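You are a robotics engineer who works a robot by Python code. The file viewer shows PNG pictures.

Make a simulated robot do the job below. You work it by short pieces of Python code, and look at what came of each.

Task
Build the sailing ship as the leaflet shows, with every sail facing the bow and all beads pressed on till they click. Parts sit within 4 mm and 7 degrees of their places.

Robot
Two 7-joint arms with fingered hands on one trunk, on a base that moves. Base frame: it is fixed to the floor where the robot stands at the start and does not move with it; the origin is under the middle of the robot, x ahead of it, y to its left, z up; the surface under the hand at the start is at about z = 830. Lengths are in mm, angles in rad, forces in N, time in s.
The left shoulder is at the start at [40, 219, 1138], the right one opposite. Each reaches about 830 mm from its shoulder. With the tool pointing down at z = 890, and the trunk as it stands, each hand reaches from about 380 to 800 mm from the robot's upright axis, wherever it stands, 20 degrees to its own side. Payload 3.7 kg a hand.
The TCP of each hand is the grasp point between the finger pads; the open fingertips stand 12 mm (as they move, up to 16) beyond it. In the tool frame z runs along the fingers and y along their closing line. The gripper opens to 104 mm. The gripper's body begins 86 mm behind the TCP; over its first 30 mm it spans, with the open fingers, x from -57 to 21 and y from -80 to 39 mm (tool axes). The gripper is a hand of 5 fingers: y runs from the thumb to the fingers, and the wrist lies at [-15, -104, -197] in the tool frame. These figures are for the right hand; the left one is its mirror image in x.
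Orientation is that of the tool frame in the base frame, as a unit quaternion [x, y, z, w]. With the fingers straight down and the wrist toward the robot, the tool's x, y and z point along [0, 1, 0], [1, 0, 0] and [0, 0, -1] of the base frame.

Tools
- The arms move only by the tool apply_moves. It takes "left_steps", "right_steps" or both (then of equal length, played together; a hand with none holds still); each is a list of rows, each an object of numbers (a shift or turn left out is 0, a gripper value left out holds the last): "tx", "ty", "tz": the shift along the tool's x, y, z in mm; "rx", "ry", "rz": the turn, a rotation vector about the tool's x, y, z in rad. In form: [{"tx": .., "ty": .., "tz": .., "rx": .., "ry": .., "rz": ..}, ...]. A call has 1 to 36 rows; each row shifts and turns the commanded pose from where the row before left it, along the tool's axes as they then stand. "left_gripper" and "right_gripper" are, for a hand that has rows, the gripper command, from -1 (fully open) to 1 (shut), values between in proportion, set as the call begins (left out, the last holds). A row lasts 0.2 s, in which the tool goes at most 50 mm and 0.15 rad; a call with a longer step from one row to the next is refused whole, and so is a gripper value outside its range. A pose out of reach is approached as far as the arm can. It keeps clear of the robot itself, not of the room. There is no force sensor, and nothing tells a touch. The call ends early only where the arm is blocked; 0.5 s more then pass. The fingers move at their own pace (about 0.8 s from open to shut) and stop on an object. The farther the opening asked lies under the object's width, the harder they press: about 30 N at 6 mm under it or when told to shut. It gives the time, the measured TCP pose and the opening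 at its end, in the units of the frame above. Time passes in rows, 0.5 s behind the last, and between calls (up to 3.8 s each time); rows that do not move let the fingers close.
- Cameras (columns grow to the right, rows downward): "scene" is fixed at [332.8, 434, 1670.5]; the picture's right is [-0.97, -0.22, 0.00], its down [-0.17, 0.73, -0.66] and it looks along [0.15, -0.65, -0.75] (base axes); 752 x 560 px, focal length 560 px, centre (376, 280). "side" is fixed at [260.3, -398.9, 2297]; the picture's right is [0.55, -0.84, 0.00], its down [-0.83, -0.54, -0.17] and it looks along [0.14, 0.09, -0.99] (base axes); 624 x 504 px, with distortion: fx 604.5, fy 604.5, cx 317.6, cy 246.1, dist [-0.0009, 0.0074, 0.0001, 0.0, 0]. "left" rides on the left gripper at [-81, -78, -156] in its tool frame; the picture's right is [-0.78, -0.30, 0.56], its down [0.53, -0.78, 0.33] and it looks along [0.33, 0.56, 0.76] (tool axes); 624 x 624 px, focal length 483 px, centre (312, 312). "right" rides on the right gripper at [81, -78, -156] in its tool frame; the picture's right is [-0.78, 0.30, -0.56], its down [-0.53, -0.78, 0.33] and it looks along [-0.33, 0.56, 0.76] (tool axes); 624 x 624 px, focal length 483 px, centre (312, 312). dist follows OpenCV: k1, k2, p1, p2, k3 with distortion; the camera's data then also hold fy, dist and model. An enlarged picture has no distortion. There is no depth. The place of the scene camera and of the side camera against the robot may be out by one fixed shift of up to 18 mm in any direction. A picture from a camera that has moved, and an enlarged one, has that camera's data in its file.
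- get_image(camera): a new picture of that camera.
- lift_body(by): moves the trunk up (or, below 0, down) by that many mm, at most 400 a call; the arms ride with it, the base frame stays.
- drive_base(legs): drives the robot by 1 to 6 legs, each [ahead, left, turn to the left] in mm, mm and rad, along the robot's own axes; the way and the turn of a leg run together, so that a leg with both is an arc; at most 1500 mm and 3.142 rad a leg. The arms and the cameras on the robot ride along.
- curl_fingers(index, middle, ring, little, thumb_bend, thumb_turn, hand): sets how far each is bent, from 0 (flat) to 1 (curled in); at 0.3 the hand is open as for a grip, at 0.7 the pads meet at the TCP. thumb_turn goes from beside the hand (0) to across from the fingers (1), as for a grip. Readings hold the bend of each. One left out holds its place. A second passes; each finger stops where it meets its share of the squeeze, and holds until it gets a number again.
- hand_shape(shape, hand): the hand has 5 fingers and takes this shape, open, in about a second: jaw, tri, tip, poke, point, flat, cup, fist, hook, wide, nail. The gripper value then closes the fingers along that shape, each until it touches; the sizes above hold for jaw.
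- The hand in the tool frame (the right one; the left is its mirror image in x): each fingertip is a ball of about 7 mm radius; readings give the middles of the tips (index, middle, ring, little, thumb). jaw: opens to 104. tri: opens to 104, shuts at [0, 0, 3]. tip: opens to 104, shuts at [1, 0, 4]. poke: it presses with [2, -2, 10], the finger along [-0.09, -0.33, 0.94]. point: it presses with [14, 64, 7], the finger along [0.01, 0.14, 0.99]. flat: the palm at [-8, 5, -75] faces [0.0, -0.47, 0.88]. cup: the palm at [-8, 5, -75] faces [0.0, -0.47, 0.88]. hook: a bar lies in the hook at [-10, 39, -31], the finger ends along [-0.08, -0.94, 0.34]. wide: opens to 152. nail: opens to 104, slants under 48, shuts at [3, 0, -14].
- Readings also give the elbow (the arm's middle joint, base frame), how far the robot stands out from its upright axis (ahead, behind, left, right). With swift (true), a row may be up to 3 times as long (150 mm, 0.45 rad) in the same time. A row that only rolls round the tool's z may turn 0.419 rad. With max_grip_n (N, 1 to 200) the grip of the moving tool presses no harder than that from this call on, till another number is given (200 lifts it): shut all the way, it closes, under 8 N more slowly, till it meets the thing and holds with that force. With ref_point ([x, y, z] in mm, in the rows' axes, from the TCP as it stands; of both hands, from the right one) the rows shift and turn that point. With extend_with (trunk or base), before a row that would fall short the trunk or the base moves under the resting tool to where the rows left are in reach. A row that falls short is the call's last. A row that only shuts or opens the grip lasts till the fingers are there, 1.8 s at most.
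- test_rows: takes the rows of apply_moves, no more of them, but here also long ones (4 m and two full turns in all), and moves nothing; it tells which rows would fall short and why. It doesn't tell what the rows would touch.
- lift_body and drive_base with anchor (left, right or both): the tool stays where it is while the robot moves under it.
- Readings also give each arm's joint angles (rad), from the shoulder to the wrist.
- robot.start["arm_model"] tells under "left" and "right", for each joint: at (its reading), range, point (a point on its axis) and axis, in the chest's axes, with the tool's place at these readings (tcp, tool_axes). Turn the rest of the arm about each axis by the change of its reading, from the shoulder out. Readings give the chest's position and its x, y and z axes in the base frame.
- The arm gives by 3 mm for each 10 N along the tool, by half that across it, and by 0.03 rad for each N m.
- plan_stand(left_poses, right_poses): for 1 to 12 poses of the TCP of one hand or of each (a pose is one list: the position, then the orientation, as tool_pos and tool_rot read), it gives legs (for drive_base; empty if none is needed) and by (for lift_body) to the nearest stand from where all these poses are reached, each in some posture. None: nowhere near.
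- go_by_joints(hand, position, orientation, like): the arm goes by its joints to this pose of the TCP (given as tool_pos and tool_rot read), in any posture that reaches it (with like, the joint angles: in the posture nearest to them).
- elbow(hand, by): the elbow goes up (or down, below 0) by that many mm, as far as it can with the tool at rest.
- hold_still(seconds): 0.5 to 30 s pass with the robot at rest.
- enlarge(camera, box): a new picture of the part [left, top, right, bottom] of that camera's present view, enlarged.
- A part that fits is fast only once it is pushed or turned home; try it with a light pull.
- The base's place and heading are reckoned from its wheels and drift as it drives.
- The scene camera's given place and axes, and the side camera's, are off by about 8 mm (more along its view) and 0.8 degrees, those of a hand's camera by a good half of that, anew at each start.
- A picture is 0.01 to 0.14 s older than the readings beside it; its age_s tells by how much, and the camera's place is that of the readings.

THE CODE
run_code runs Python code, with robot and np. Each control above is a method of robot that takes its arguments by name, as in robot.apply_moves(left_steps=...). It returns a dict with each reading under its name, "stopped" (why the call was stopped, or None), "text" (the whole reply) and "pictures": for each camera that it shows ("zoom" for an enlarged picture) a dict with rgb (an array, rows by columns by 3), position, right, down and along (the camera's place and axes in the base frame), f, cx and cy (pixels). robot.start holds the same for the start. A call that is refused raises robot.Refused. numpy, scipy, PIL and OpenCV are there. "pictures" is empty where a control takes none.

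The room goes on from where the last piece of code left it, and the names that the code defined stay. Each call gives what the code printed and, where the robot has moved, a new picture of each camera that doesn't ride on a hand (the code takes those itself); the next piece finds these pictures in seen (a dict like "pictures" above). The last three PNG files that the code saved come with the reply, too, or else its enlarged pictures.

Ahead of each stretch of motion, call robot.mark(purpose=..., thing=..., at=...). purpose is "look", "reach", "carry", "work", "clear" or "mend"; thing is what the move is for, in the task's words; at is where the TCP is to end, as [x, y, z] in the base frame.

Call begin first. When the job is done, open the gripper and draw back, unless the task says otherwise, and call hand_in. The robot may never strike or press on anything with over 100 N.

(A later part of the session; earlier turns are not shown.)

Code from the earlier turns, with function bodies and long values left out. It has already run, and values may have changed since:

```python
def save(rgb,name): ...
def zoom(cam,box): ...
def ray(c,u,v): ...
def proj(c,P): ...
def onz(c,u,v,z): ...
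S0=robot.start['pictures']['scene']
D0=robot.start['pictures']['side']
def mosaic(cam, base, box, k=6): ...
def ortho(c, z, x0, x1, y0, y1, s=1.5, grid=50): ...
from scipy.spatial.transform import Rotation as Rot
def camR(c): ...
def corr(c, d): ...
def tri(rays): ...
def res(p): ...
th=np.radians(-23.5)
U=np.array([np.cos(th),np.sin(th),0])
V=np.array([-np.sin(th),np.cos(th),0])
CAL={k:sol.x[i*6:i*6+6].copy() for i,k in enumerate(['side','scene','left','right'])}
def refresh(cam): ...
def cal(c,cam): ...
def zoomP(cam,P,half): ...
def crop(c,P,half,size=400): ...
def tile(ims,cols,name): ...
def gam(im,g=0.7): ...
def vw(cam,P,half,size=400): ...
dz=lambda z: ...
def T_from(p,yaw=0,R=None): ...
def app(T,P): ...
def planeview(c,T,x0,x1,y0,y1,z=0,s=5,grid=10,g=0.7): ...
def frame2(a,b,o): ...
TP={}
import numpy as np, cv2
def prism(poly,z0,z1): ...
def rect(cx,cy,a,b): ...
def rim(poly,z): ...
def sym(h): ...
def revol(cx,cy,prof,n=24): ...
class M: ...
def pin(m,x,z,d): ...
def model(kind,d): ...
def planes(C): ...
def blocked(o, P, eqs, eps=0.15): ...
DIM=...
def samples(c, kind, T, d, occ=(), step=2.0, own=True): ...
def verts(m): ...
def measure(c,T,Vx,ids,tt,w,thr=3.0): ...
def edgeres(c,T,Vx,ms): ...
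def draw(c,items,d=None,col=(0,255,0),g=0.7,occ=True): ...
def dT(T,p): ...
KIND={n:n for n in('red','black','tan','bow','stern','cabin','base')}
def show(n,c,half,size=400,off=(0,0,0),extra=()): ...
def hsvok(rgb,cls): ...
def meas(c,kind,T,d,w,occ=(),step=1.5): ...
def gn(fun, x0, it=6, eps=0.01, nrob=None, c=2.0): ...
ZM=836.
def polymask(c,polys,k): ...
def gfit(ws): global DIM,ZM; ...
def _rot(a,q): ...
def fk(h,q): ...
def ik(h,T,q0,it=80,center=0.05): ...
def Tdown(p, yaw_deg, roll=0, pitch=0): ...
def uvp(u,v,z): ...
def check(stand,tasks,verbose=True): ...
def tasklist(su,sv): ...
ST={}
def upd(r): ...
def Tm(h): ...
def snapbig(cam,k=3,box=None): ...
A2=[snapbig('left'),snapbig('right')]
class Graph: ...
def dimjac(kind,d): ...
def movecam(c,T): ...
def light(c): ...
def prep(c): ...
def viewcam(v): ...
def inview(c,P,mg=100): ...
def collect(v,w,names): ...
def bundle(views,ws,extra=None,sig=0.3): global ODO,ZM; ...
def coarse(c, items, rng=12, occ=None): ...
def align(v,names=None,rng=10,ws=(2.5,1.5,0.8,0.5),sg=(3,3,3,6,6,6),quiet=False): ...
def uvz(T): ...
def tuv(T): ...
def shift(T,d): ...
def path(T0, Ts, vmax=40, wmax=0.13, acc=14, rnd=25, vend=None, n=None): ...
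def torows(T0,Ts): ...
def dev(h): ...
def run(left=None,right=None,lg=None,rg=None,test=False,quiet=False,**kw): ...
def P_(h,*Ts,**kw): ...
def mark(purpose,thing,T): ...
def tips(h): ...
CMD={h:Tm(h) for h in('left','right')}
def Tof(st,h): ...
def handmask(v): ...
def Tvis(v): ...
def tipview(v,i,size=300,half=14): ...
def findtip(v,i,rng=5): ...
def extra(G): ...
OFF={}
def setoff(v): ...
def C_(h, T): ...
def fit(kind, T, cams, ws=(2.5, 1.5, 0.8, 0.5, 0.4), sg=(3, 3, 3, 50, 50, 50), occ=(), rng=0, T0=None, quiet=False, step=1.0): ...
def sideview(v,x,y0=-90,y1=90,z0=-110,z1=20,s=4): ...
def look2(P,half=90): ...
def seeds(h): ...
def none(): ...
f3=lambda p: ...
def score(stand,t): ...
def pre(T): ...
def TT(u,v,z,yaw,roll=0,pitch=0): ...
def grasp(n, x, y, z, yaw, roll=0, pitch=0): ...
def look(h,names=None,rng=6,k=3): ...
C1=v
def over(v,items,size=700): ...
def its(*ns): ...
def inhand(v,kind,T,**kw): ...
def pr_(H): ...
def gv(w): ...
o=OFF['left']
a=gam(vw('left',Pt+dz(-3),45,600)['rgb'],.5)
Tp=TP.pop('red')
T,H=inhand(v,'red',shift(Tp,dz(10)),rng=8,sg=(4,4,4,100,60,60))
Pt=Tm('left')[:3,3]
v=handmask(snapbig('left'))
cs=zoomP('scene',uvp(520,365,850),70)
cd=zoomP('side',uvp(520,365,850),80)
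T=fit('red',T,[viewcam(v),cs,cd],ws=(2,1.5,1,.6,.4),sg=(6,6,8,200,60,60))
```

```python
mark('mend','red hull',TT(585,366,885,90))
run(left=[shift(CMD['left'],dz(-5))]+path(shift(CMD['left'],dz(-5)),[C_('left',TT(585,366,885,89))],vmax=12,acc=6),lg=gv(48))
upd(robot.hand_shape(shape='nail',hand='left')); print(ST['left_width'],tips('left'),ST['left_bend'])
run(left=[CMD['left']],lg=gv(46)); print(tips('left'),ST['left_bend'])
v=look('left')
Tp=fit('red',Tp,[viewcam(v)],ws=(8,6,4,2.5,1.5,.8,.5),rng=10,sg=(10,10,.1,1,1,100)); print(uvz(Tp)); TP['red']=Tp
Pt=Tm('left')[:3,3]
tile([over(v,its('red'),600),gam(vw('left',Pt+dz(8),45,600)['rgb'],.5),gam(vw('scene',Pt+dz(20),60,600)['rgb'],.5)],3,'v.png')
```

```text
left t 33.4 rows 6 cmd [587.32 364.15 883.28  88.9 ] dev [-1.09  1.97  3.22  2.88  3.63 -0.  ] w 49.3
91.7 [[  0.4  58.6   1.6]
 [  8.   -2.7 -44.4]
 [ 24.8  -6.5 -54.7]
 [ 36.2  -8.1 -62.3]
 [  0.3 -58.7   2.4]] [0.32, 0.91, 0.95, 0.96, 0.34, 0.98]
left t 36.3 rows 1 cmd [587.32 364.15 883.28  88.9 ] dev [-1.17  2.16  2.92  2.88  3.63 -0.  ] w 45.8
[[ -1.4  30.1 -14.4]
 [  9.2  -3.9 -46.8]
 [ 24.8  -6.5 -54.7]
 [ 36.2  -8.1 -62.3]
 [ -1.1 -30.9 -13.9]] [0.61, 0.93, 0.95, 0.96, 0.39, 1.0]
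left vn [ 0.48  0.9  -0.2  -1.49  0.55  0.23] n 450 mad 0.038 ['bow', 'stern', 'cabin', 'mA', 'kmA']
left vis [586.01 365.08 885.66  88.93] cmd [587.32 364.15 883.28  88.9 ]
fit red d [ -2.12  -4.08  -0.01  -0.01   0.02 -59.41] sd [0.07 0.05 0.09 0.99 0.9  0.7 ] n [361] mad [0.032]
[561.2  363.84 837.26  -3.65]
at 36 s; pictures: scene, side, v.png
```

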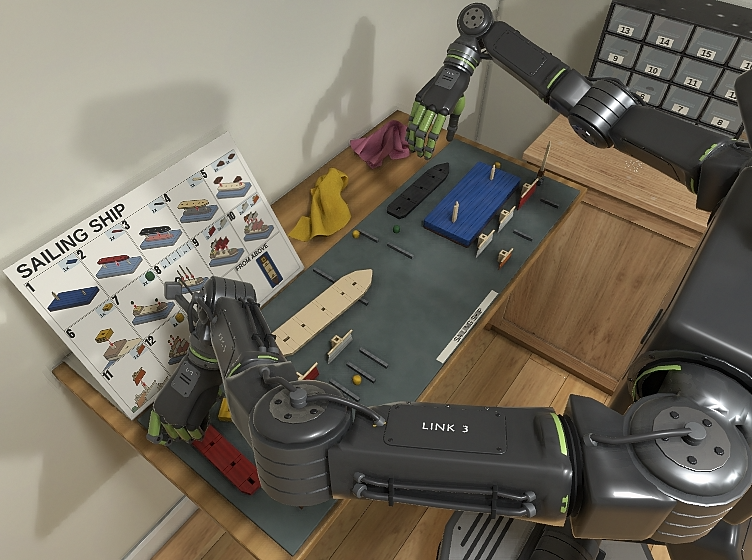

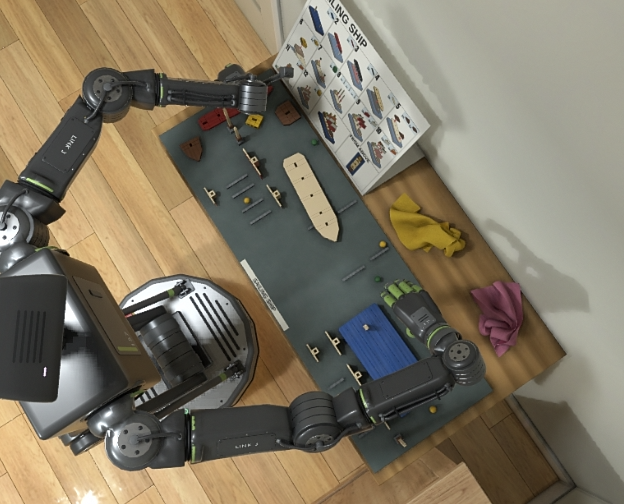

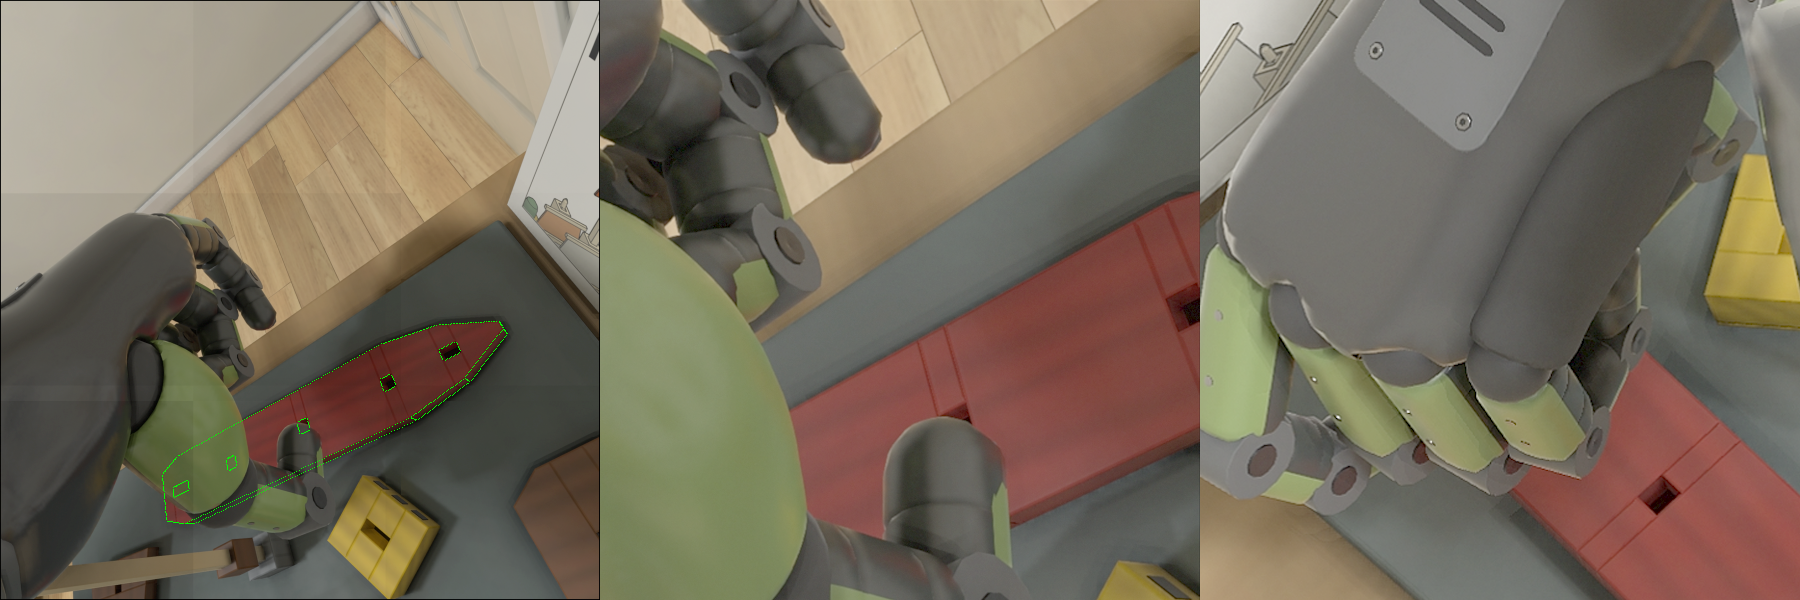

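```python
def zoomv(h,P,half):
    z=zoomP(h,P,half); return z
Th=Tm('left'); cz=zoomP('left',app(Th,[0,-10,-20]),62)
Tp_=Th@T_from([-8,0,0],R=np.array([[0,1,0],[0,0,-1],[-1,0,0.]]).T)
a=planeview(cz,Tp_,-75,60,-15,75,0,7,10,.45)
b=gam(vw('left',app(Th,tips('left')[0]),14,630)['rgb'],.45)
tile([a,b],2,'v.png')
```

```text
at 36 s; pictures: v.png
```

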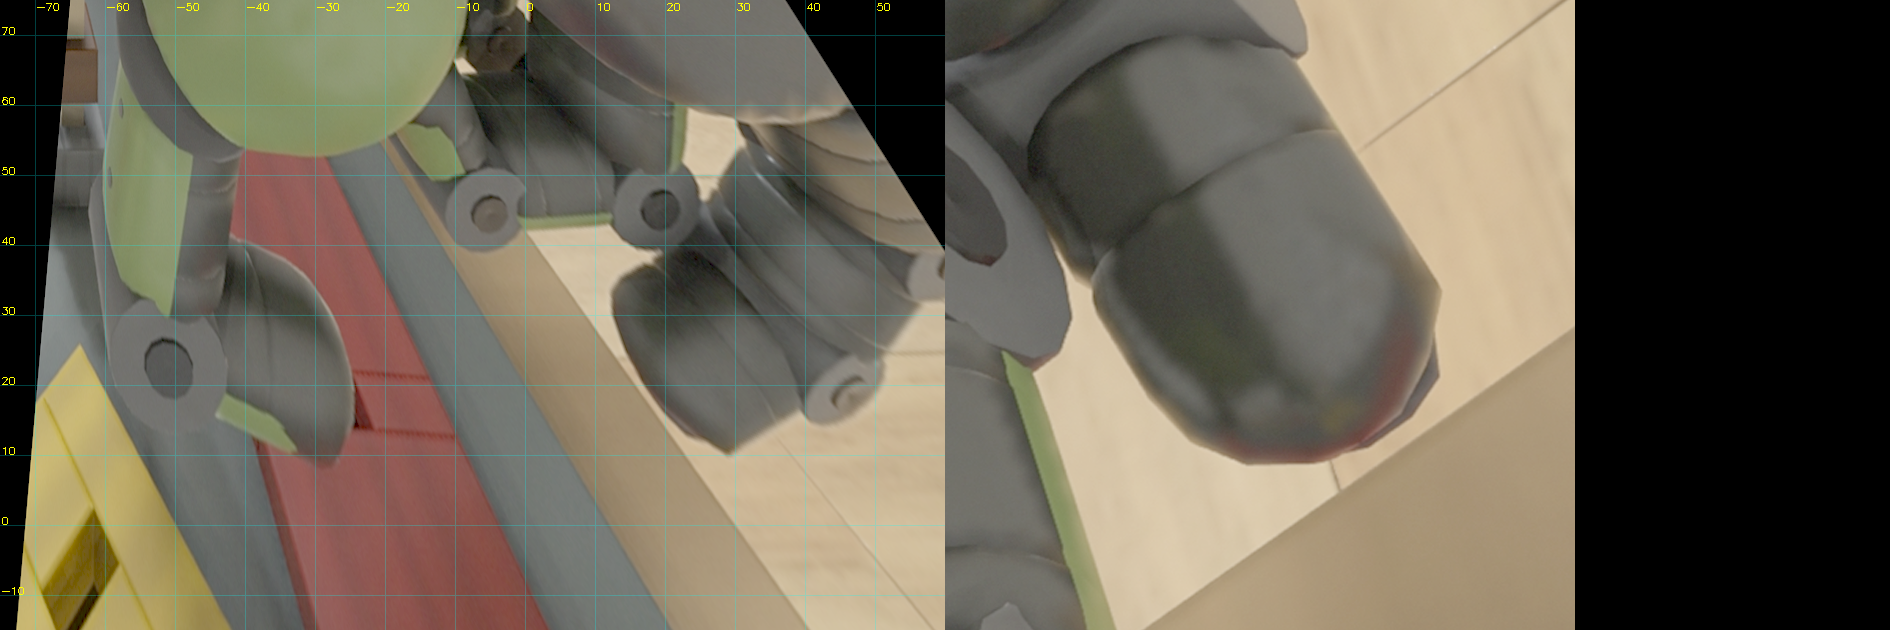

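```python
def centroid(kind):
    C=model(kind,DIM).C[0]; p=C[:len(C)//2,:2]; x,y=p.T; a=x*np.roll(y,-1)-np.roll(x,-1)*y; A=a.sum()/2; cx=((x+np.roll(x,-1))*a).sum()/6/A
    holes={'bow':[(0,48)],'stern':[(0,71)]}.get(kind,[(-90,71),(-50,42),(0,42),(50,42),(82,48)])
    return (A*cx-sum(h*s for h,s in holes))/(A-sum(s for h,s in holes)),A
COM={k:centroid(k)[0] for k in('red','black','tan','bow','stern')}; print(COM)
# leaflet plane
sc=cal(S0,'scene'); dd=cal(D0,'side')
for a,b in(((304,268),(140+1047/1789*380,50+685/1789*380)),((229,129),(140+1369/1789*380,50+357/1789*380))): print(f3(tri([ray(sc,*a),ray(dd,*b)])))
def seeds(h):
    return [np.array([1.4,.6,-1.5,1.5,1,-1.2,1.2]),np.array([0.5,.9,-0.3,1.8,0.8,-1.3,0.3]),np.array([1.3,.8,-1.4,1.5,2,-1.2,-1.2]),np.array([1.6,.5,-1.8,1.2,2.6,-1.4,-2.2])]
print('pick',score((0,0,0,1208),('','left',554,364,843,-94)))
for st in [(30,-230,-17,1208),(60,-230,-20,1208),(80,-230,-25,1208),(80,-260,-30,1208),(100,-240,-35,1208),(100,-200,-45,1208),(100,-250,-20,1230)]:
    print(st,[round(score(st,('','left',520,-365,z,-178)),2) for z in(870,925)])
none()
```

```text
{'red': np.float64(-6.177601512749503), 'black': np.float64(-3.372848081953329), 'tan': np.float64(-0.38232245814691257), 'bow': np.float64(10.81094216915841), 'stern': np.float64(-1.1791821469889232)}
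[700.  -8. 834.]
[ 848.  -10. 1099.]
pick -3.3682733975933434
(30, -230, -17, 1208) [np.float64(-11.26), np.float64(0.16)]
(60, -230, -20, 1208) [np.float64(0.39), np.float64(0.35)]
(80, -230, -25, 1208) [np.float64(0.51), np.float64(0.46)]
(80, -260, -30, 1208) [np.float64(0.59), np.float64(0.53)]
(100, -240, -35, 1208) [np.float64(0.49), np.float64(0.61)]
(100, -200, -45, 1208) [np.float64(0.55), np.float64(0.48)]
(100, -250, -20, 1230) [np.float64(0.54), np.float64(0.5)]
at 36 s; pictures: n.png
```

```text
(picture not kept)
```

```python
lib=r'''
ODOT=np.eye(4)   # odometry frame -> map
def Tm(h): return ODOT@T_from(ST[h+'_tool_pos'],R=Rot.from_quat(ST[h+'_tool_rot']).as_matrix())
def Tbase(): x,y,a=ST['robot x, y, heading']; return ODOT@T_from([x,y,0],a)
def drive(a,l,t):
    B0=Tbase(); r=upd(robot.drive_base(legs=[[float(a),float(l),float(t)]])); A=Tbase()@np.linalg.inv(B0)
    for h in CMD:
        CMD[h]=A@CMD[h]
        if h in OFF: OFF[h]=(A@OFF[h][0],A@OFF[h][1])
    B=Tbase(); print('t',ST['time'],'base',uvz(B),{h:(tuv(CMD[h]),dev(h)) for h in CMD})
def tomap(v):
    # put a hand picture and its readings into the map frame
    n=movecam(v,ODOT); st=dict(v['st'])
    for h in('left','right'):
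        T=ODOT@Tof(st,h); st[h+'_tool_pos']=T[:3,3]; st[h+'_tool_rot']=Rot.from_matrix(T[:3,:3]).as_quat()
    n['st']=st; return n
def look(h,names=None,rng=6,k=3,quiet=False,**kw):
    v=handmask(tomap(snapbig(h,k))); v['TP']={n:t.copy() for n,t in TP.items()}; align(v,names,rng=rng,quiet=quiet,**kw); setoff(v); LAST[h]=v
    print(h,'vis',tuv(Tvis(v)),'cmd',tuv(CMD[h])); return v
LAST={}
def mark(purpose,thing,T): robot.mark(purpose=purpose,thing=thing,at=[round(float(x),1) for x in app(np.linalg.inv(ODOT),T[:3,3])])
'''
open('/workdir/lib10.py','w').write(lib); exec(lib)
Tg=grasp('red',COM['red']+1,0,831,-90); print(tuv(Tg))
Ta=shift(Tg,dz(1000-831)-60*U)
pl=P_('left',C_('left',TT(570,372,985,70)),C_('left',TT(535,380,1000,-10)),C_('left',Ta),wmax=0.145)
print(len(pl),min(t[2,3] for t in pl[6:]),[tuv(t).round() for t in pl[:8]])
print(score((60,0,0,1208),('','left',556,364,831,-94)))
run(pl,test=True); none()
```

```text
[556.03 364.17 831.   -93.65]
25 987.5611477926197 [array([586., 365., 893.,  87.]), array([582., 366., 916.,  83.]), array([576., 369., 953.,  76.]), array([571., 371., 980.,  68.]), array([567., 372., 984.,  60.]), array([563., 373., 986.,  52.]), array([560., 374., 988.,  44.]), array([556., 375., 989.,  35.])]
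0.6210362766528617
every row is in reach
left fingertips at the last pose, as now bent (base frame): [[585.0, 111.0, 1014.0], [609.0, 137.0, 1047.0], [625.0, 132.0, 1055.0], [635.0, 128.0, 1062.0], [613.0, 165.0, 1014.0]]
at 36 s; pictures: scene, side, n.png
```

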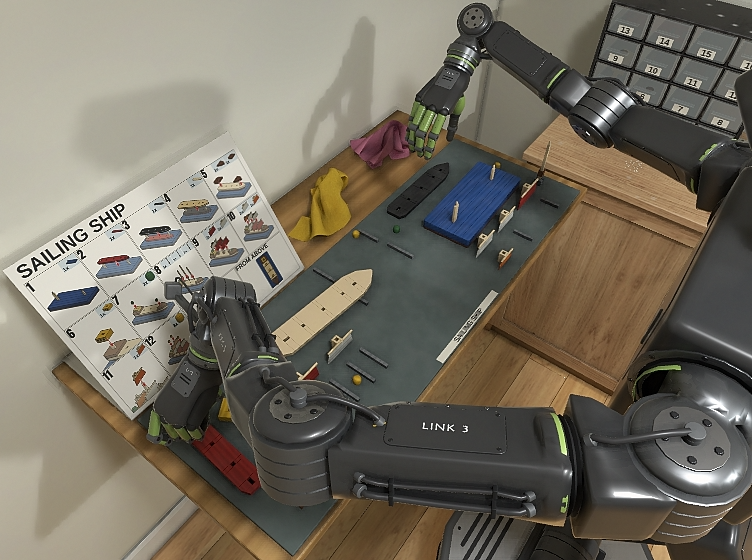

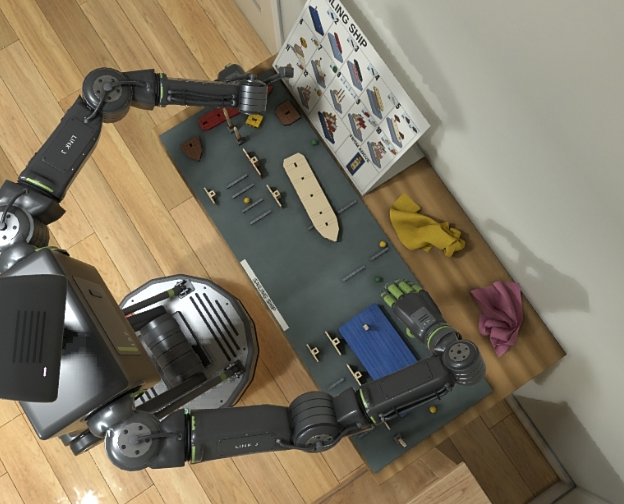

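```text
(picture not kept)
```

```python
mark('mend','red hull',Tg)
run(pl,lg=gv(47))
drive(60,0,0)
v=look('left',sg=(5,5,5,8,8,8)); print(tips('left')[[0,4]],ST['left_joint angles'])
tile([over(v,its('red','cabin','mA'),700)],1,'v.png')
```

```text
left t 42.4 rows 25 cmd [497.34 363.25 997.62 -93.67] dev [-2.79  2.81  3.28 -4.21  0.79  1.77] w 47.8
t 44.0 base [64.32 -3.22  0.   -0.16] {'left': (array([562.58, 359.77, 997.62, -93.9 ]), array([-5.39,  3.43,  0.38, -4.88,  4.74,  3.82])), 'right': (array([ 643.65, -296.73, 1020.  ,   91.77]), array([-2.24,  3.8 ,  2.3 ,  0.08,  2.8 ,  2.01]))}
left vn [-1.15  2.92  1.21  0.95  2.71 -2.49] n 2954 mad 0.072 ['black', 'tan', 'bow', 'stern', 'cabin', 'base', 'sRL', 'sWL', 'sOL', 'mA', 'kmA', 'mB', 'kmB', 'yM', 'gM', 'yL', 'red']
left vis [559.54 364.33 996.42 -93.66] cmd [562.58 359.77 997.62 -93.9 ]
[[ -1.2  31.6 -13.9]
 [ -1.1 -31.5 -14.3]] [1.611, 1.038, -1.681, 1.15, 2.272, -1.489, -1.571]
at 44 s; pictures: scene, side, v.png
```

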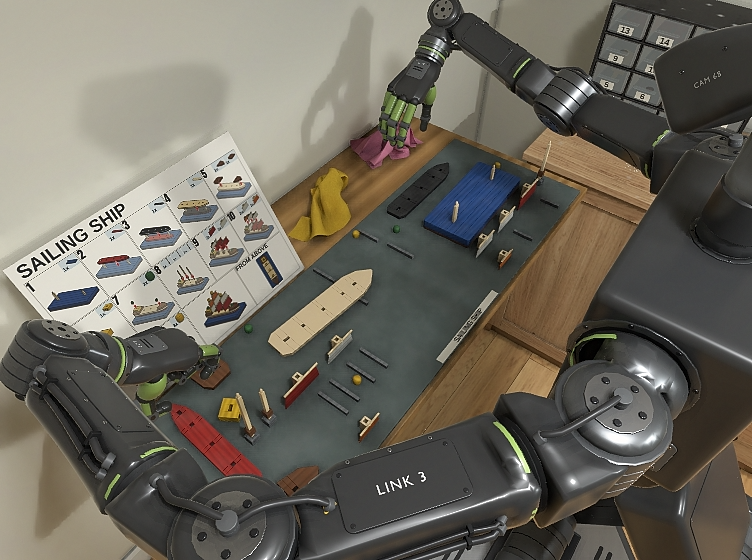

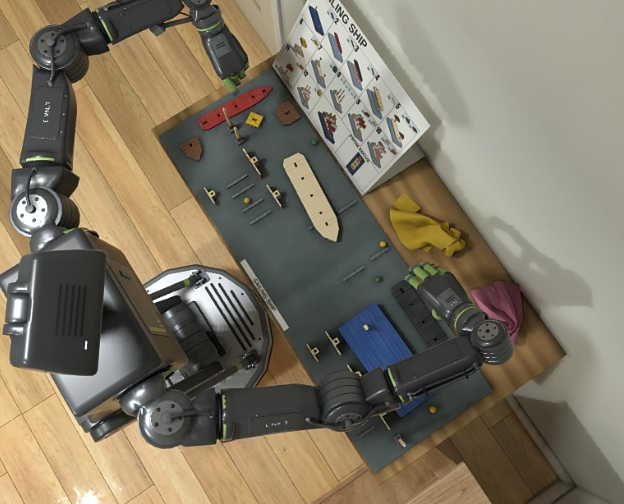

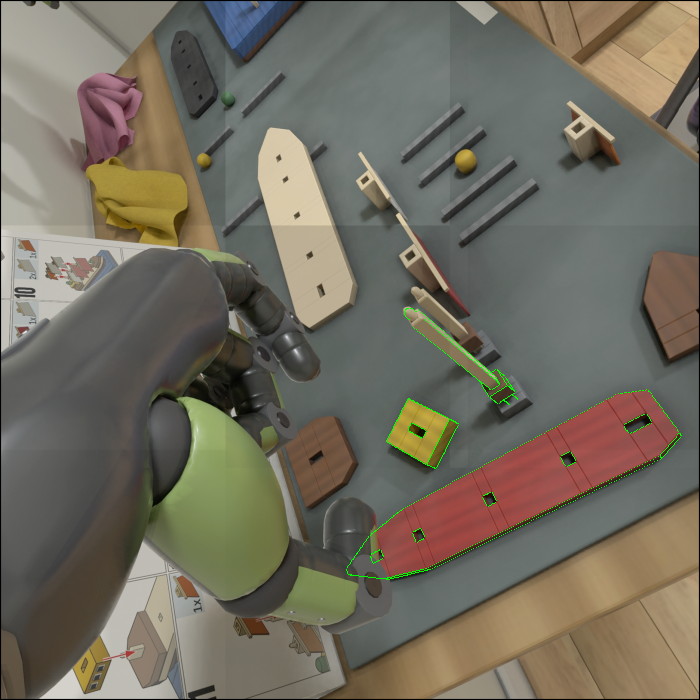

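```python
run(left=P_('left',C_('left',shift(Tg,dz(17))),vmax=32,vend=8))
v=look('left',sg=(5,5,5,8,8,8)); print(tips('left')[[0,4]])
tile([over(v,its('red','cabin','mA'),700),gam(vw('scene',uvp(545,345,900),90,700)['rgb'])],2,'v.png')
```

```text
left t 46.0 rows 8 cmd [559.07 359.62 849.2  -93.89] dev [-6.61  3.93  0.5  -4.42  6.54  3.62] w 47.8
left vn [-1.36  0.41 -1.87 -0.17  1.46 -2.92] n 1798 mad 0.055 ['black', 'tan', 'bow', 'sRL', 'sWL', 'mA', 'kmA', 'mB', 'kmB', 'yM', 'gM', 'yL', 'red']
left vis [552.89 364.62 851.52 -93.58] cmd [559.07 359.62 849.2  -93.89]
[[ -1.2  31.6 -13.9]
 [ -1.1 -31.5 -14.3]]
at 46 s; pictures: scene, side, v.png
```

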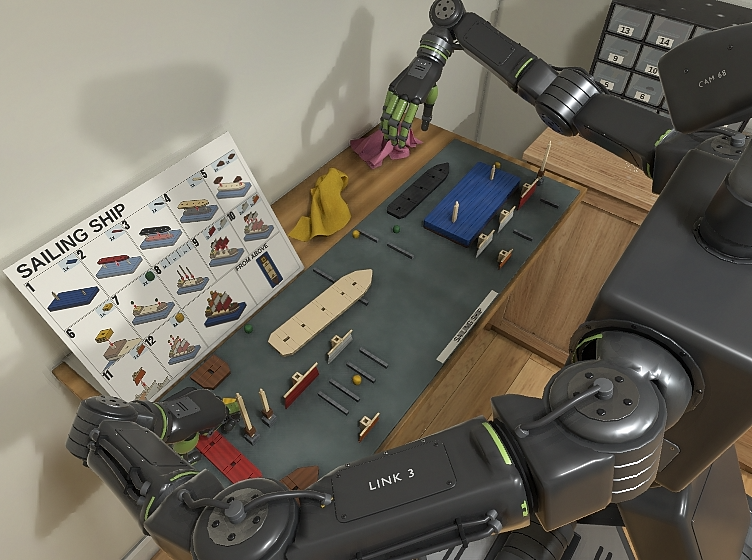

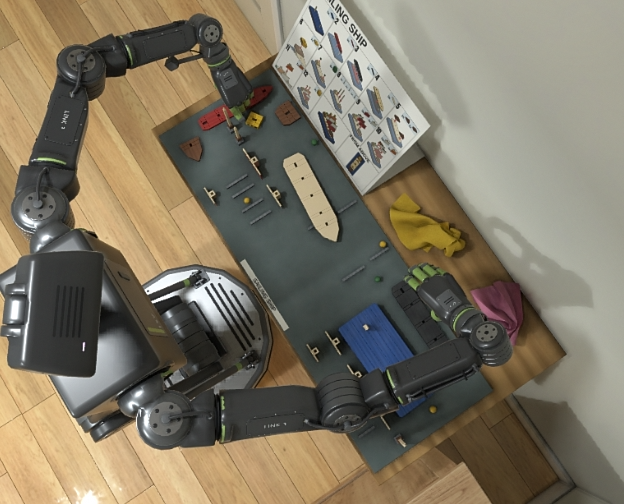

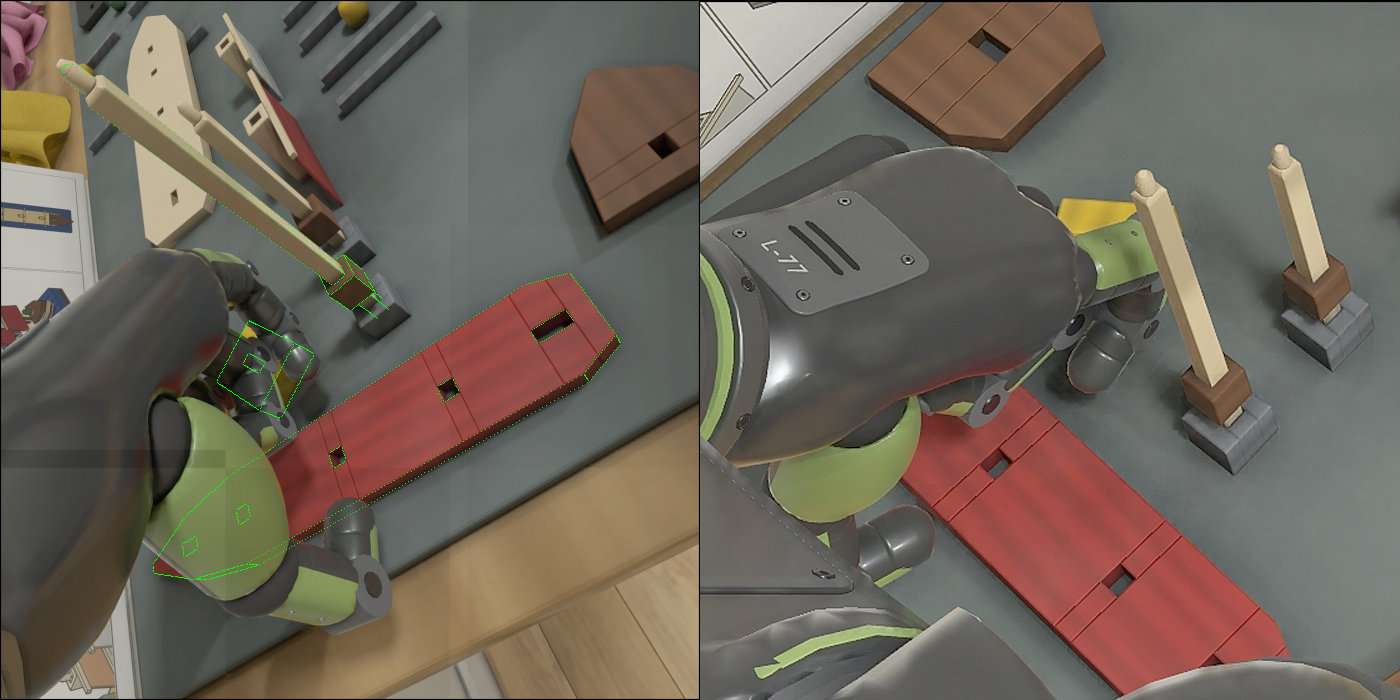

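```python
Tg=grasp('red',COM['red']+0.3,0.4,830.5,-90)
run(left=P_('left',C_('left',shift(Tg,dz(14))),C_('left',Tg),vmax=8,acc=5,vend=3,rnd=3),lg=gv(43.2))
o=OFF['left']; v=look('left',names=['red','bow','mA','kmA','mB','kmB','sRL'],sg=(5,5,5,8,8,8)); print(tips('left')[[0,4]],app(Tvis(v),tips('left'))[[0,4],2]-ZM); OFF['left']=o
refresh('left'); Pt=Tm('left')[:3,3]
tile([gam(vw('left',Pt+dz(12),45,600)['rgb'],.5),gam(vw('scene',uvp(555,345,850),55,600)['rgb'],.55)],2,'v.png')
```

```text
left t 47.3 rows 5 cmd [561.54 359.61 828.18 -93.96] dev [-7.6   2.28  3.32 -5.6   4.96  4.78] w 43.3
left vn [ 0.34  0.85  0.37  0.2   1.67 -1.38] n 1049 mad 0.047 ['red', 'bow', 'mA', 'kmA', 'mB', 'kmB', 'sRL']
left vis [553.98 362.53 830.54 -93.66] cmd [561.54 359.61 828.18 -93.96]
[[ -1.3  27.8 -14.1]
 [ -1.4 -29.5 -14.7]] [7.37 7.92]
at 47 s; pictures: scene, side, v.png
```

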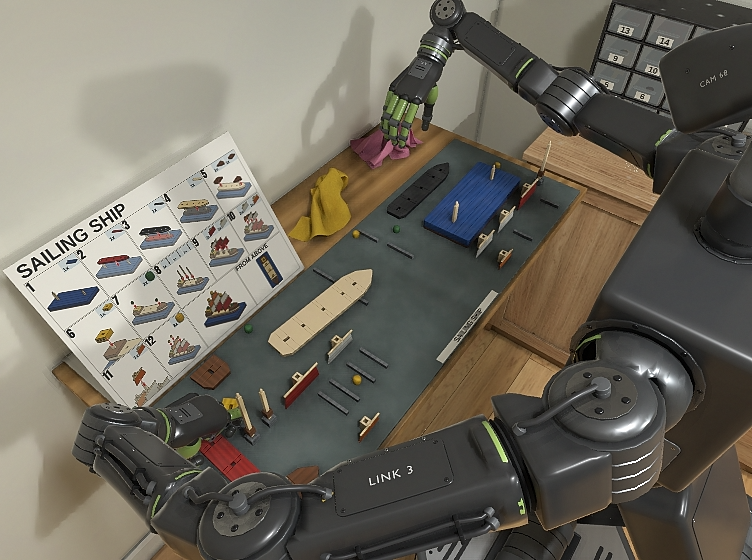

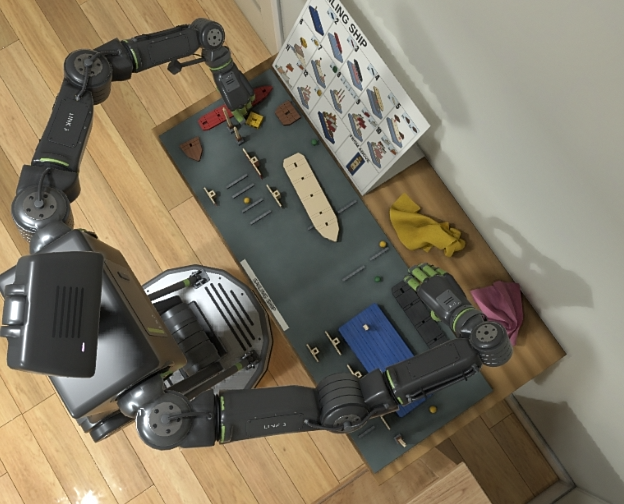

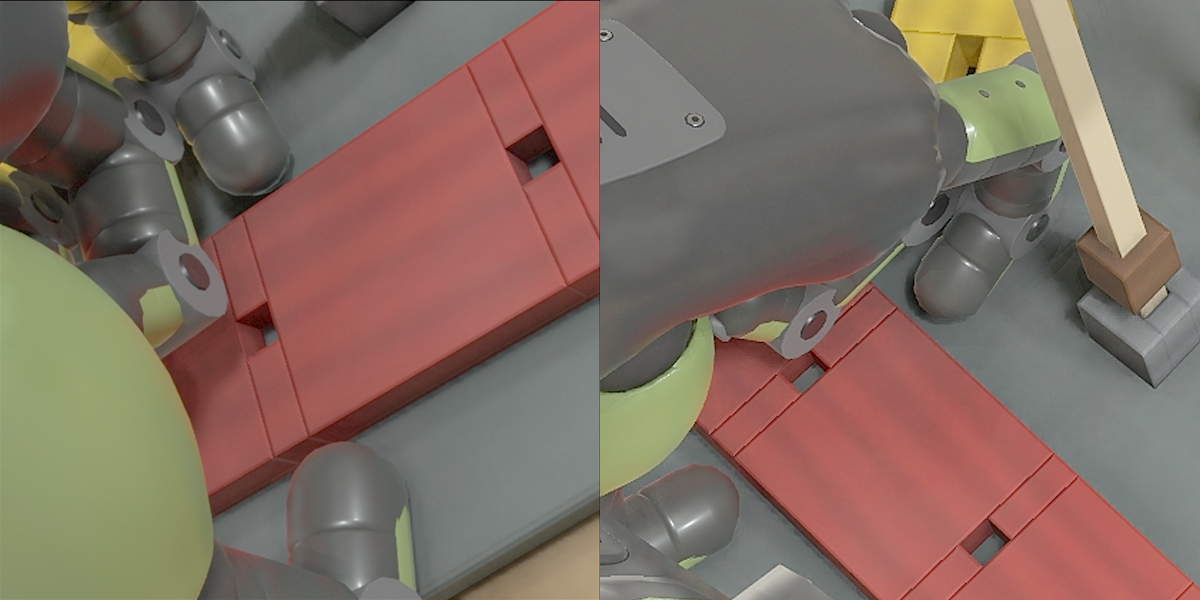

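```python
run(left=[CMD['left']],lg=1,max_grip_n=6); print(tips('left')[[0,4]])
run(left=[shift(CMD['left'],dz(z)) for z in(6,13,18)]); print(tips('left')[[0,4]])
Tp=TP.pop('red'); N1=['bow','mA','kmA','mB','kmB','sRL','sWL','tan']
v=look('left',names=N1,sg=(5,5,5,8,8,8))
cs=zoomP('scene',uvp(540,365,850),90)
T=fit('red',shift(Tp,dz(14)),[viewcam(v),cs],ws=(6,4,2.5,1.5,.8,.5),sg=(5,5,8,200,100,60)); H=np.linalg.inv(Tvis(v))@T; print(uvz(T)); pr_(H)
refresh('left'); Pt=Tm('left')[:3,3]
tile([over(v,[('red',T)],600),gam(vw('left',Pt+dz(12),45,600)['rgb'],.5),crop(dict(cs,rgb=draw(cs,[('red',T)])),uvp(545,360,860),70,600)],3,'v.png')
```

```text
left t 48.0 rows 1 cmd [561.54 359.61 828.18 -93.96] dev [-6.11  2.61  3.12 -7.57  4.62  4.77] w 37.8
[[ -2.2  25.8 -13.7]
 [ -0.9 -26.4 -14.3]]
left t 49.1 rows 3 cmd [561.54 359.61 846.18 -93.96] dev [-5.98  3.32  0.92 -7.23  2.65  4.77] w 33.0
[[ -2.3  23.2 -14.3]
 [ -3.2 -24.8 -15.2]]
left vn [-0.2   0.4  -0.29 -1.01 -0.12 -0.93] n 1369 mad 0.052 ['bow', 'mA', 'kmA', 'mB', 'kmB', 'sRL', 'sWL', 'tan']
left vis [555.96 363.5  847.25 -93.61] cmd [561.54 359.61 846.18 -93.96]
fit red d [-1.55 -0.36  1.88  3.73 -1.92  2.18] sd [0.05 0.08 0.17 4.2  2.58 1.09] n [289, 197] mad [0.041, 0.099]
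[559.63 363.58 853.13  -3.52]
in hand [ 3.7  -0.3  -5.85] axes x [ 1. -0.  0.] z [ 0.    0.01 -1.  ]
at 49 s; pictures: scene, side, v.png
```

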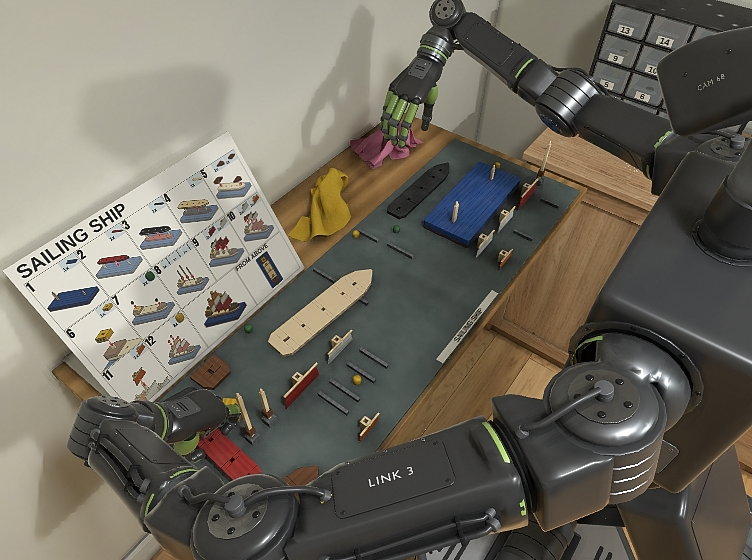

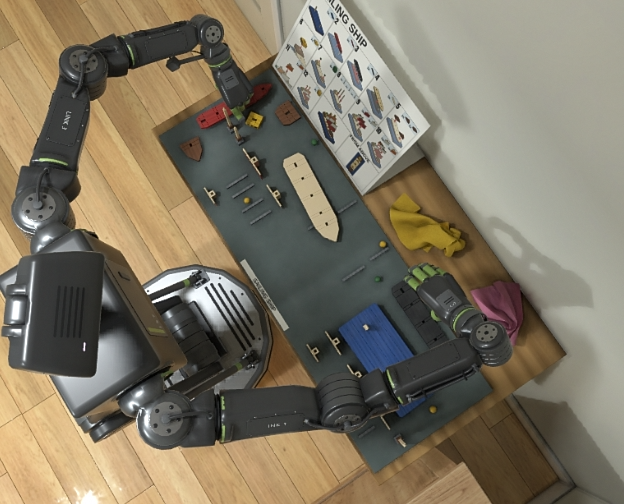

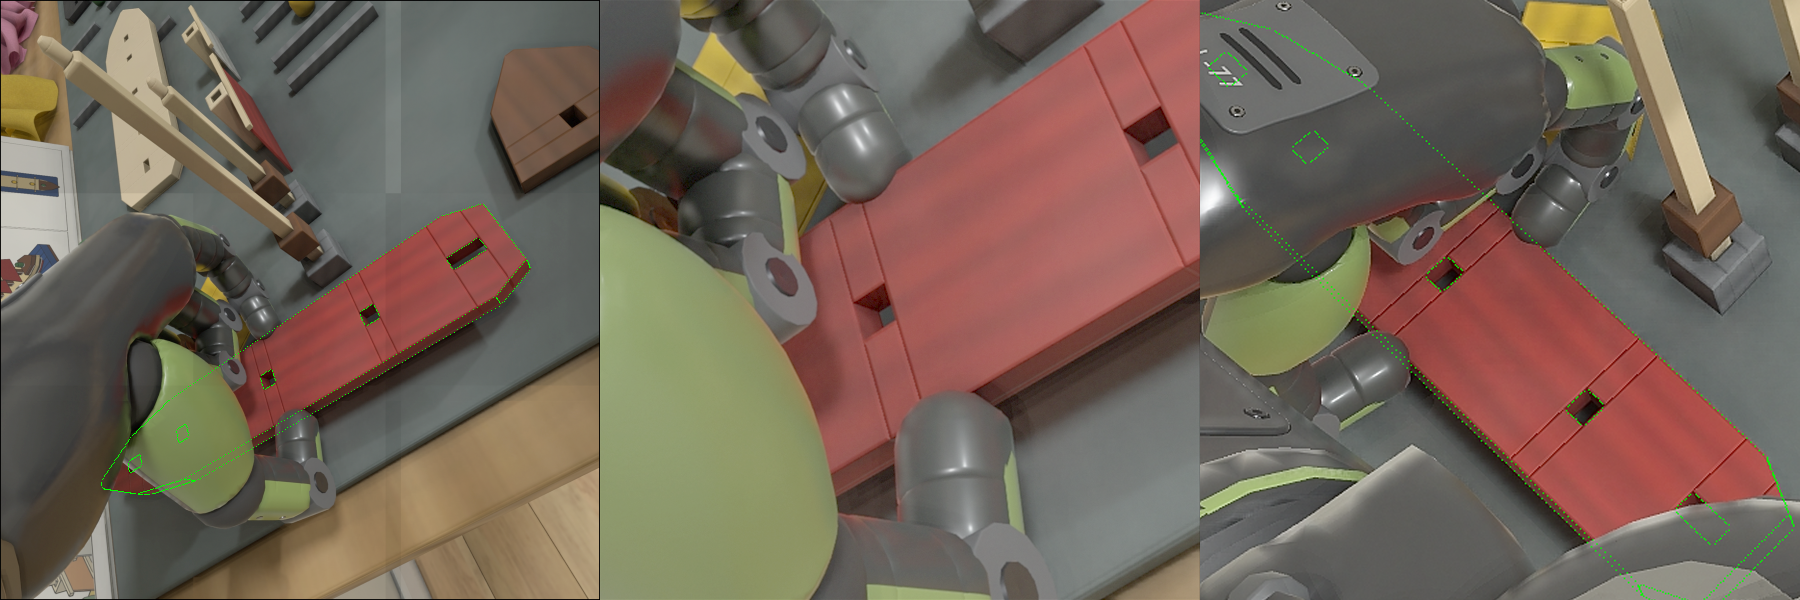

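```python
upd(robot.hold_still(seconds=2)); print(ST['left_width'],tips('left')[[0,4]])
v=look('left',names=N1,sg=(5,5,5,8,8,8))
cs=zoomP('scene',uvp(540,365,850),90)
T=fit('red',T,[viewcam(v),cs],ws=(6,4,2.5,1.5,.8,.5),sg=(5,5,8,200,100,60)); H=np.linalg.inv(Tvis(v))@T; print(uvz(T)); pr_(H); print(H[:3,:3].round(4).tolist())
refresh('left'); Pt=Tm('left')[:3,3]
tile([over(v,[('red',T)],500),gam(vw('left',Pt+dz(12),45,500)['rgb'],.5)],2,'v.png')
```

```text
32.9 [[ -2.3  23.2 -14.3]
 [ -3.2 -24.8 -15.2]]
left vn [-0.02  1.14  0.18 -1.38  2.17 -1.14] n 1380 mad 0.054 ['bow', 'mA', 'kmA', 'mB', 'kmB', 'sRL', 'sWL', 'tan']
left vis [555.75 364.35 846.67 -93.63] cmd [561.54 359.61 846.18 -93.96]
fit red d [-0.24  0.6   0.52 -0.56 -0.39  0.03] sd [0.05 0.08 0.17 4.21 2.56 1.06] n [286, 198] mad [0.038, 0.092]
[559.43 364.2  853.66  -3.52]
in hand [ 3.72 -0.08 -6.97] axes x [ 1. -0.  0.] z [ 0.  0. -1.]
[[1.0, -0.0019, 0.0022], [-0.0019, -1.0, 0.0038], [0.0022, -0.0038, -1.0]]
at 51 s; pictures: scene, side, v.png
```

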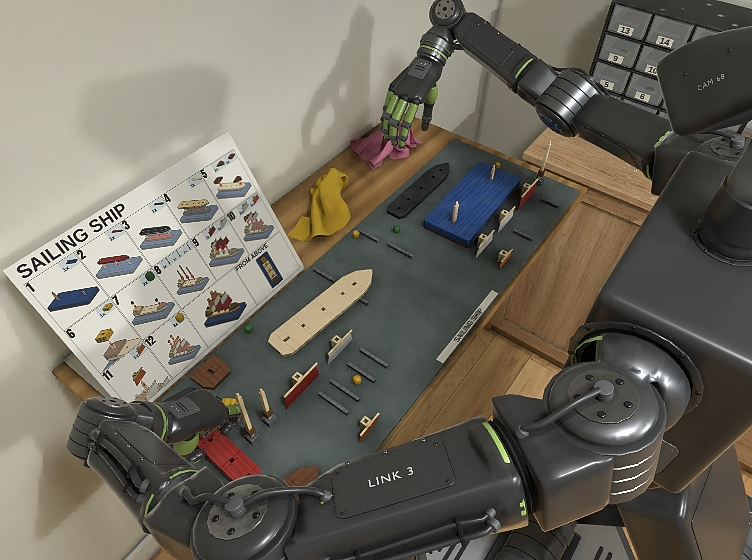

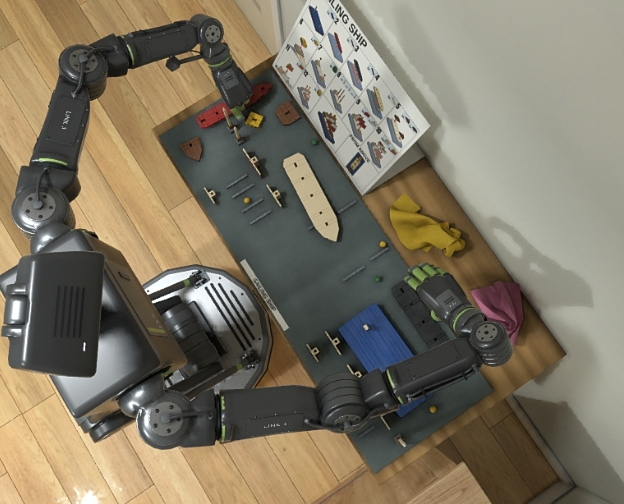

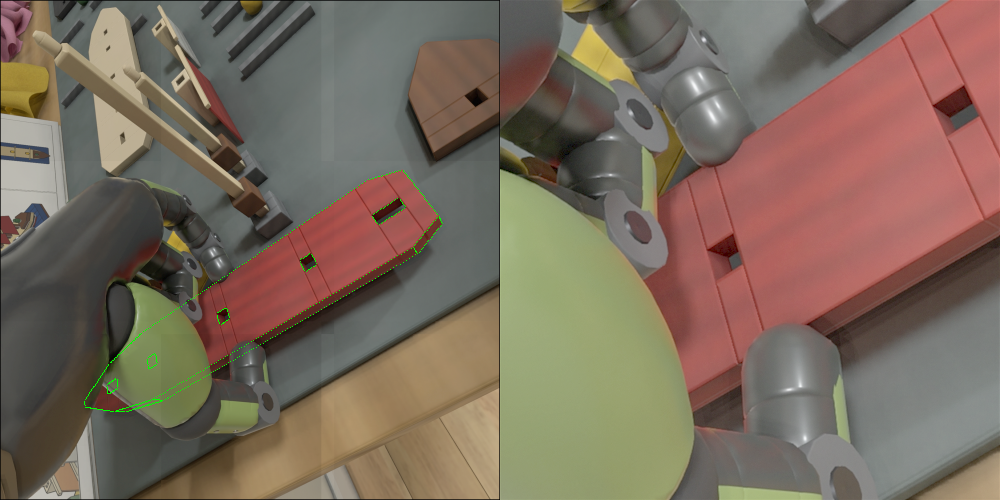

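```python
T1=fit('red',T,[viewcam(v)],ws=(1,.6,.4),sg=(5,5,8,200,100,60)); pr_(np.linalg.inv(Tvis(v))@T1)
for vv,nn in((v,N1),(C1,['red','bow','stern','cabin','mA','kmA']),(A2[1],['black','sW1','sW2','yM','gM','yR','sRR','mF'])):
    MS=collect(vv,0.6,nn); TPv=vv.get('TP',TP); base=corr(light(vv),CAL[vv['cam']]); Vs={k:verts(model(k,DIM)) for k in set(KIND.values())}
    def fun(x):
        c=corr(base,x[:6]); c['f']=c['f']*(1+x[6]/1000); c['fy']=c['f']
        return np.concatenate([edgeres(c,TPv[n],Vs[KIND[n]],m)*m[3]/0.1 for n,m in MS]+[x/30])
    x,C,r=gn(fun,np.r_[vv['vn'],0],nrob=sum(len(m[0]) for n,m in MS),c=1.5); print(x,np.sqrt(np.diag(C)),np.median(np.abs(r))*.1)
    k=0
    for n,m in MS: print(n,round(np.median(np.abs(r[k:k+len(m[0])]))*.1,3),end=' '); k+=len(m[0])
    print()
b=uvz(TP['base']); su,sv=b[:2]
tl=[('red pl','left',su,sv+4,870,-178),('red hov','left',su,sv+4,925,-178),('black','right',641,-346,831,0),('blk pl','right',su,sv,925,0),
('stern','left',660,275,831,[0,90]),('bow','left',412,339,831,-6),('bow pl','left',su,sv-92,915,0),('gM_L','left',609,-201,845,[-20,-50]),
('sOL','left',390,197,860,-90),('sailL','left',su,sv,1040,0),('sailLF','left',su,sv-50,1020,0,20),('L sRR','left',440,-462,870,-90,20),('L sO2','left',389,-259,860,-90),('mA','left',520,318,930,0),
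('yR','right',542,-523,845,[0,30]),('mF','right',438,-531,900,[0,90]),('mF pl','right',su,sv-50,1000,[0,90])]
print(' '*24,' '.join(f'{t[0][:6]:>6s}' for t in tl))
for st in [(60,-230,-20,1208),(62,-235,-16,1208),(50,-250,-19,1208)]:
    o=[score(st,t) for t in tl]; print(f'{str(st):24s}',' '.join(f'{x:6.2f}' if x>0 else f'{x:6.0f}' for x in o))
none()
```

```text
fit red d [-0.02  0.29  0.33  7.27  4.76 -2.15] sd [0.05 0.11 0.2  5.12 3.17 1.47] n [287] mad [0.023]
in hand [ 3.7  -0.37 -7.3 ] axes x [1.   0.   0.01] z [ 0.01  0.01 -1.  ]
[-0.02  1.15  0.18 -1.32  2.17 -1.2   0.1 ] [0.03 0.04 0.11 0.2  0.15 0.08 0.58] 0.053247228646582115
bow 0.061 mA 0.041 kmA 0.07 mB 0.053 kmB 0.06 sRL 0.045 sWL 0.047 tan 0.062 
[ 0.24  0.78 -0.67  0.74 -0.68 -2.48  0.27] [0.07 0.12 0.18 0.6  0.31 0.18 1.2 ] 0.027876338777560523
red 0.021 bow 0.066 stern 0.03 cabin 0.025 mA 0.076 kmA 0.055 
[ 0.02 -0.18 -0.41  1.61  0.69 -0.28 -0.02] [0.08 0.06 0.18 0.1  0.14 0.06 0.38] 0.08828537819437753
black 0.079 sW1 0.091 sW2 0.126 yM 0.093 gM 0.046 yR 0.185 sRR 0.068 mF 0.1 
                         red pl red ho  black blk pl  stern    bow bow pl   gM_L    sOL  sailL sailLF  L sRR  L sO2     mA     yR     mF  mF pl
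(60, -230, -20, 1208)      0.38   0.34   0.40   0.70   0.89   0.56   0.40   0.66   0.55   0.32   0.22   0.64   0.27   0.51   0.93   0.72   0.64
(62, -235, -16, 1208)      0.32   0.30   0.50   0.63   0.97   0.65   0.33   0.71   0.52   0.34   0.23   0.58   0.31   0.60   0.84   0.77   0.57
(50, -250, -19, 1208)      0.36   0.33   0.35   0.72   0.73   0.66   0.42   0.69   0.51   0.33   0.23   0.69   0.28   0.57   0.94   0.75   0.67
at 51 s; pictures: n.png
```

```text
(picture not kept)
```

```python
HR=np.linalg.inv(Tvis(v))@T1
STAND=T_from(uvp(55,-245,0),th+np.radians(-19)); Bnow=T_from(uvp(62,-1,0),th)
Tfin=TP['base']@T_from([0,0,78])@np.linalg.inv(HR); Tfin=Tdown(Tfin[:3,3],tuv(Tfin)[3]-23.5)
Tpre=Bnow@np.linalg.inv(STAND)@Tfin; print(tuv(Tfin),tuv(Tpre))
T0=Tvis(v); y0=tuv(T0)
pl=P_('left',C_('left',TT(556,366,985,y0[3])),C_('left',TT(552,300,1000,-110)),C_('left',TT(545,150,985,-140)),C_('left',Tpre),vmax=36,wmax=0.11,acc=9)
print(len(pl),[tuv(t).round().tolist() for t in pl])
mark('carry','red hull',Tfin)
D=np.linalg.inv(Bnow)@STAND; t=np.arctan2(D[1,0],D[0,0]); Vm=np.array([[np.sin(t)/t,-(1-np.cos(t))/t],[(1-np.cos(t))/t,np.sin(t)/t]]); al=np.linalg.solve(Vm,D[:2,3]); print(al,t)
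run(pl,test=True); none()
```

```text
[ 519.47 -368.81  931.81 -178.27] [ 541.47   33.15  931.81 -159.27]
19 [[562.0, 360.0, 852.0, -94.0], [562.0, 360.0, 867.0, -94.0], [562.0, 360.0, 890.0, -94.0], [562.0, 361.0, 922.0, -94.0], [562.0, 361.0, 957.0, -94.0], [561.0, 354.0, 982.0, -95.0], [560.0, 332.0, 991.0, -101.0], [559.0, 308.0, 996.0, -107.0], [557.0, 280.0, 998.0, -113.0], [556.0, 250.0, 995.0, -119.0], [554.0, 220.0, 992.0, -125.0], [553.0, 190.0, 989.0, -131.0], [551.0, 160.0, 986.0, -137.0], [550.0, 129.0, 977.0, -143.0], [549.0, 98.0, 963.0, -148.0], [548.0, 68.0, 950.0, -153.0], [548.0, 47.0, 940.0, -156.0], [547.0, 34.0, 934.0, -159.0], [547.0, 28.0, 931.0, -160.0]]
[  33.52 -242.92] -0.3316125578789226
every row is in reach
left fingertips at the last pose, as now bent (base frame): [[487.0, -183.0, 948.0], [512.0, -195.0, 992.0], [514.0, -212.0, 999.0], [513.0, -224.0, 1005.0], [535.0, -186.0, 949.0]]
at 51 s; pictures: scene, side, n.png
```

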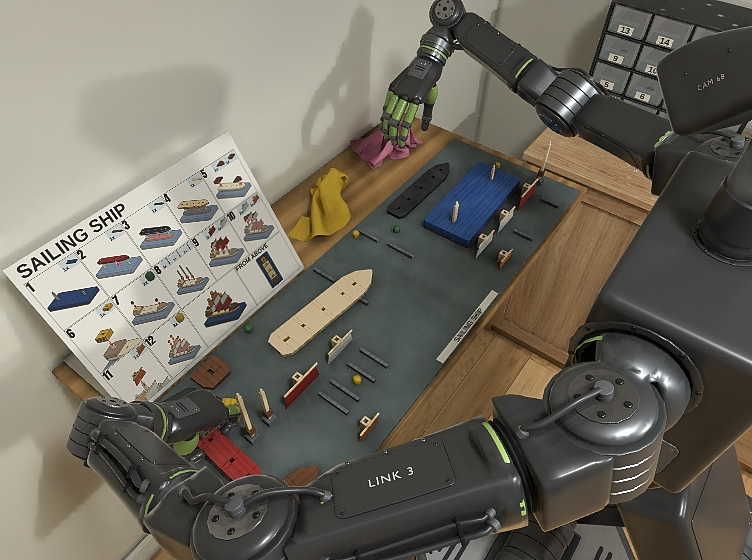

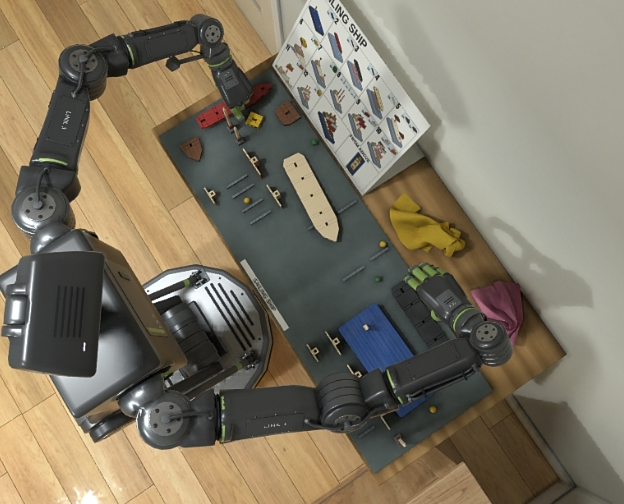

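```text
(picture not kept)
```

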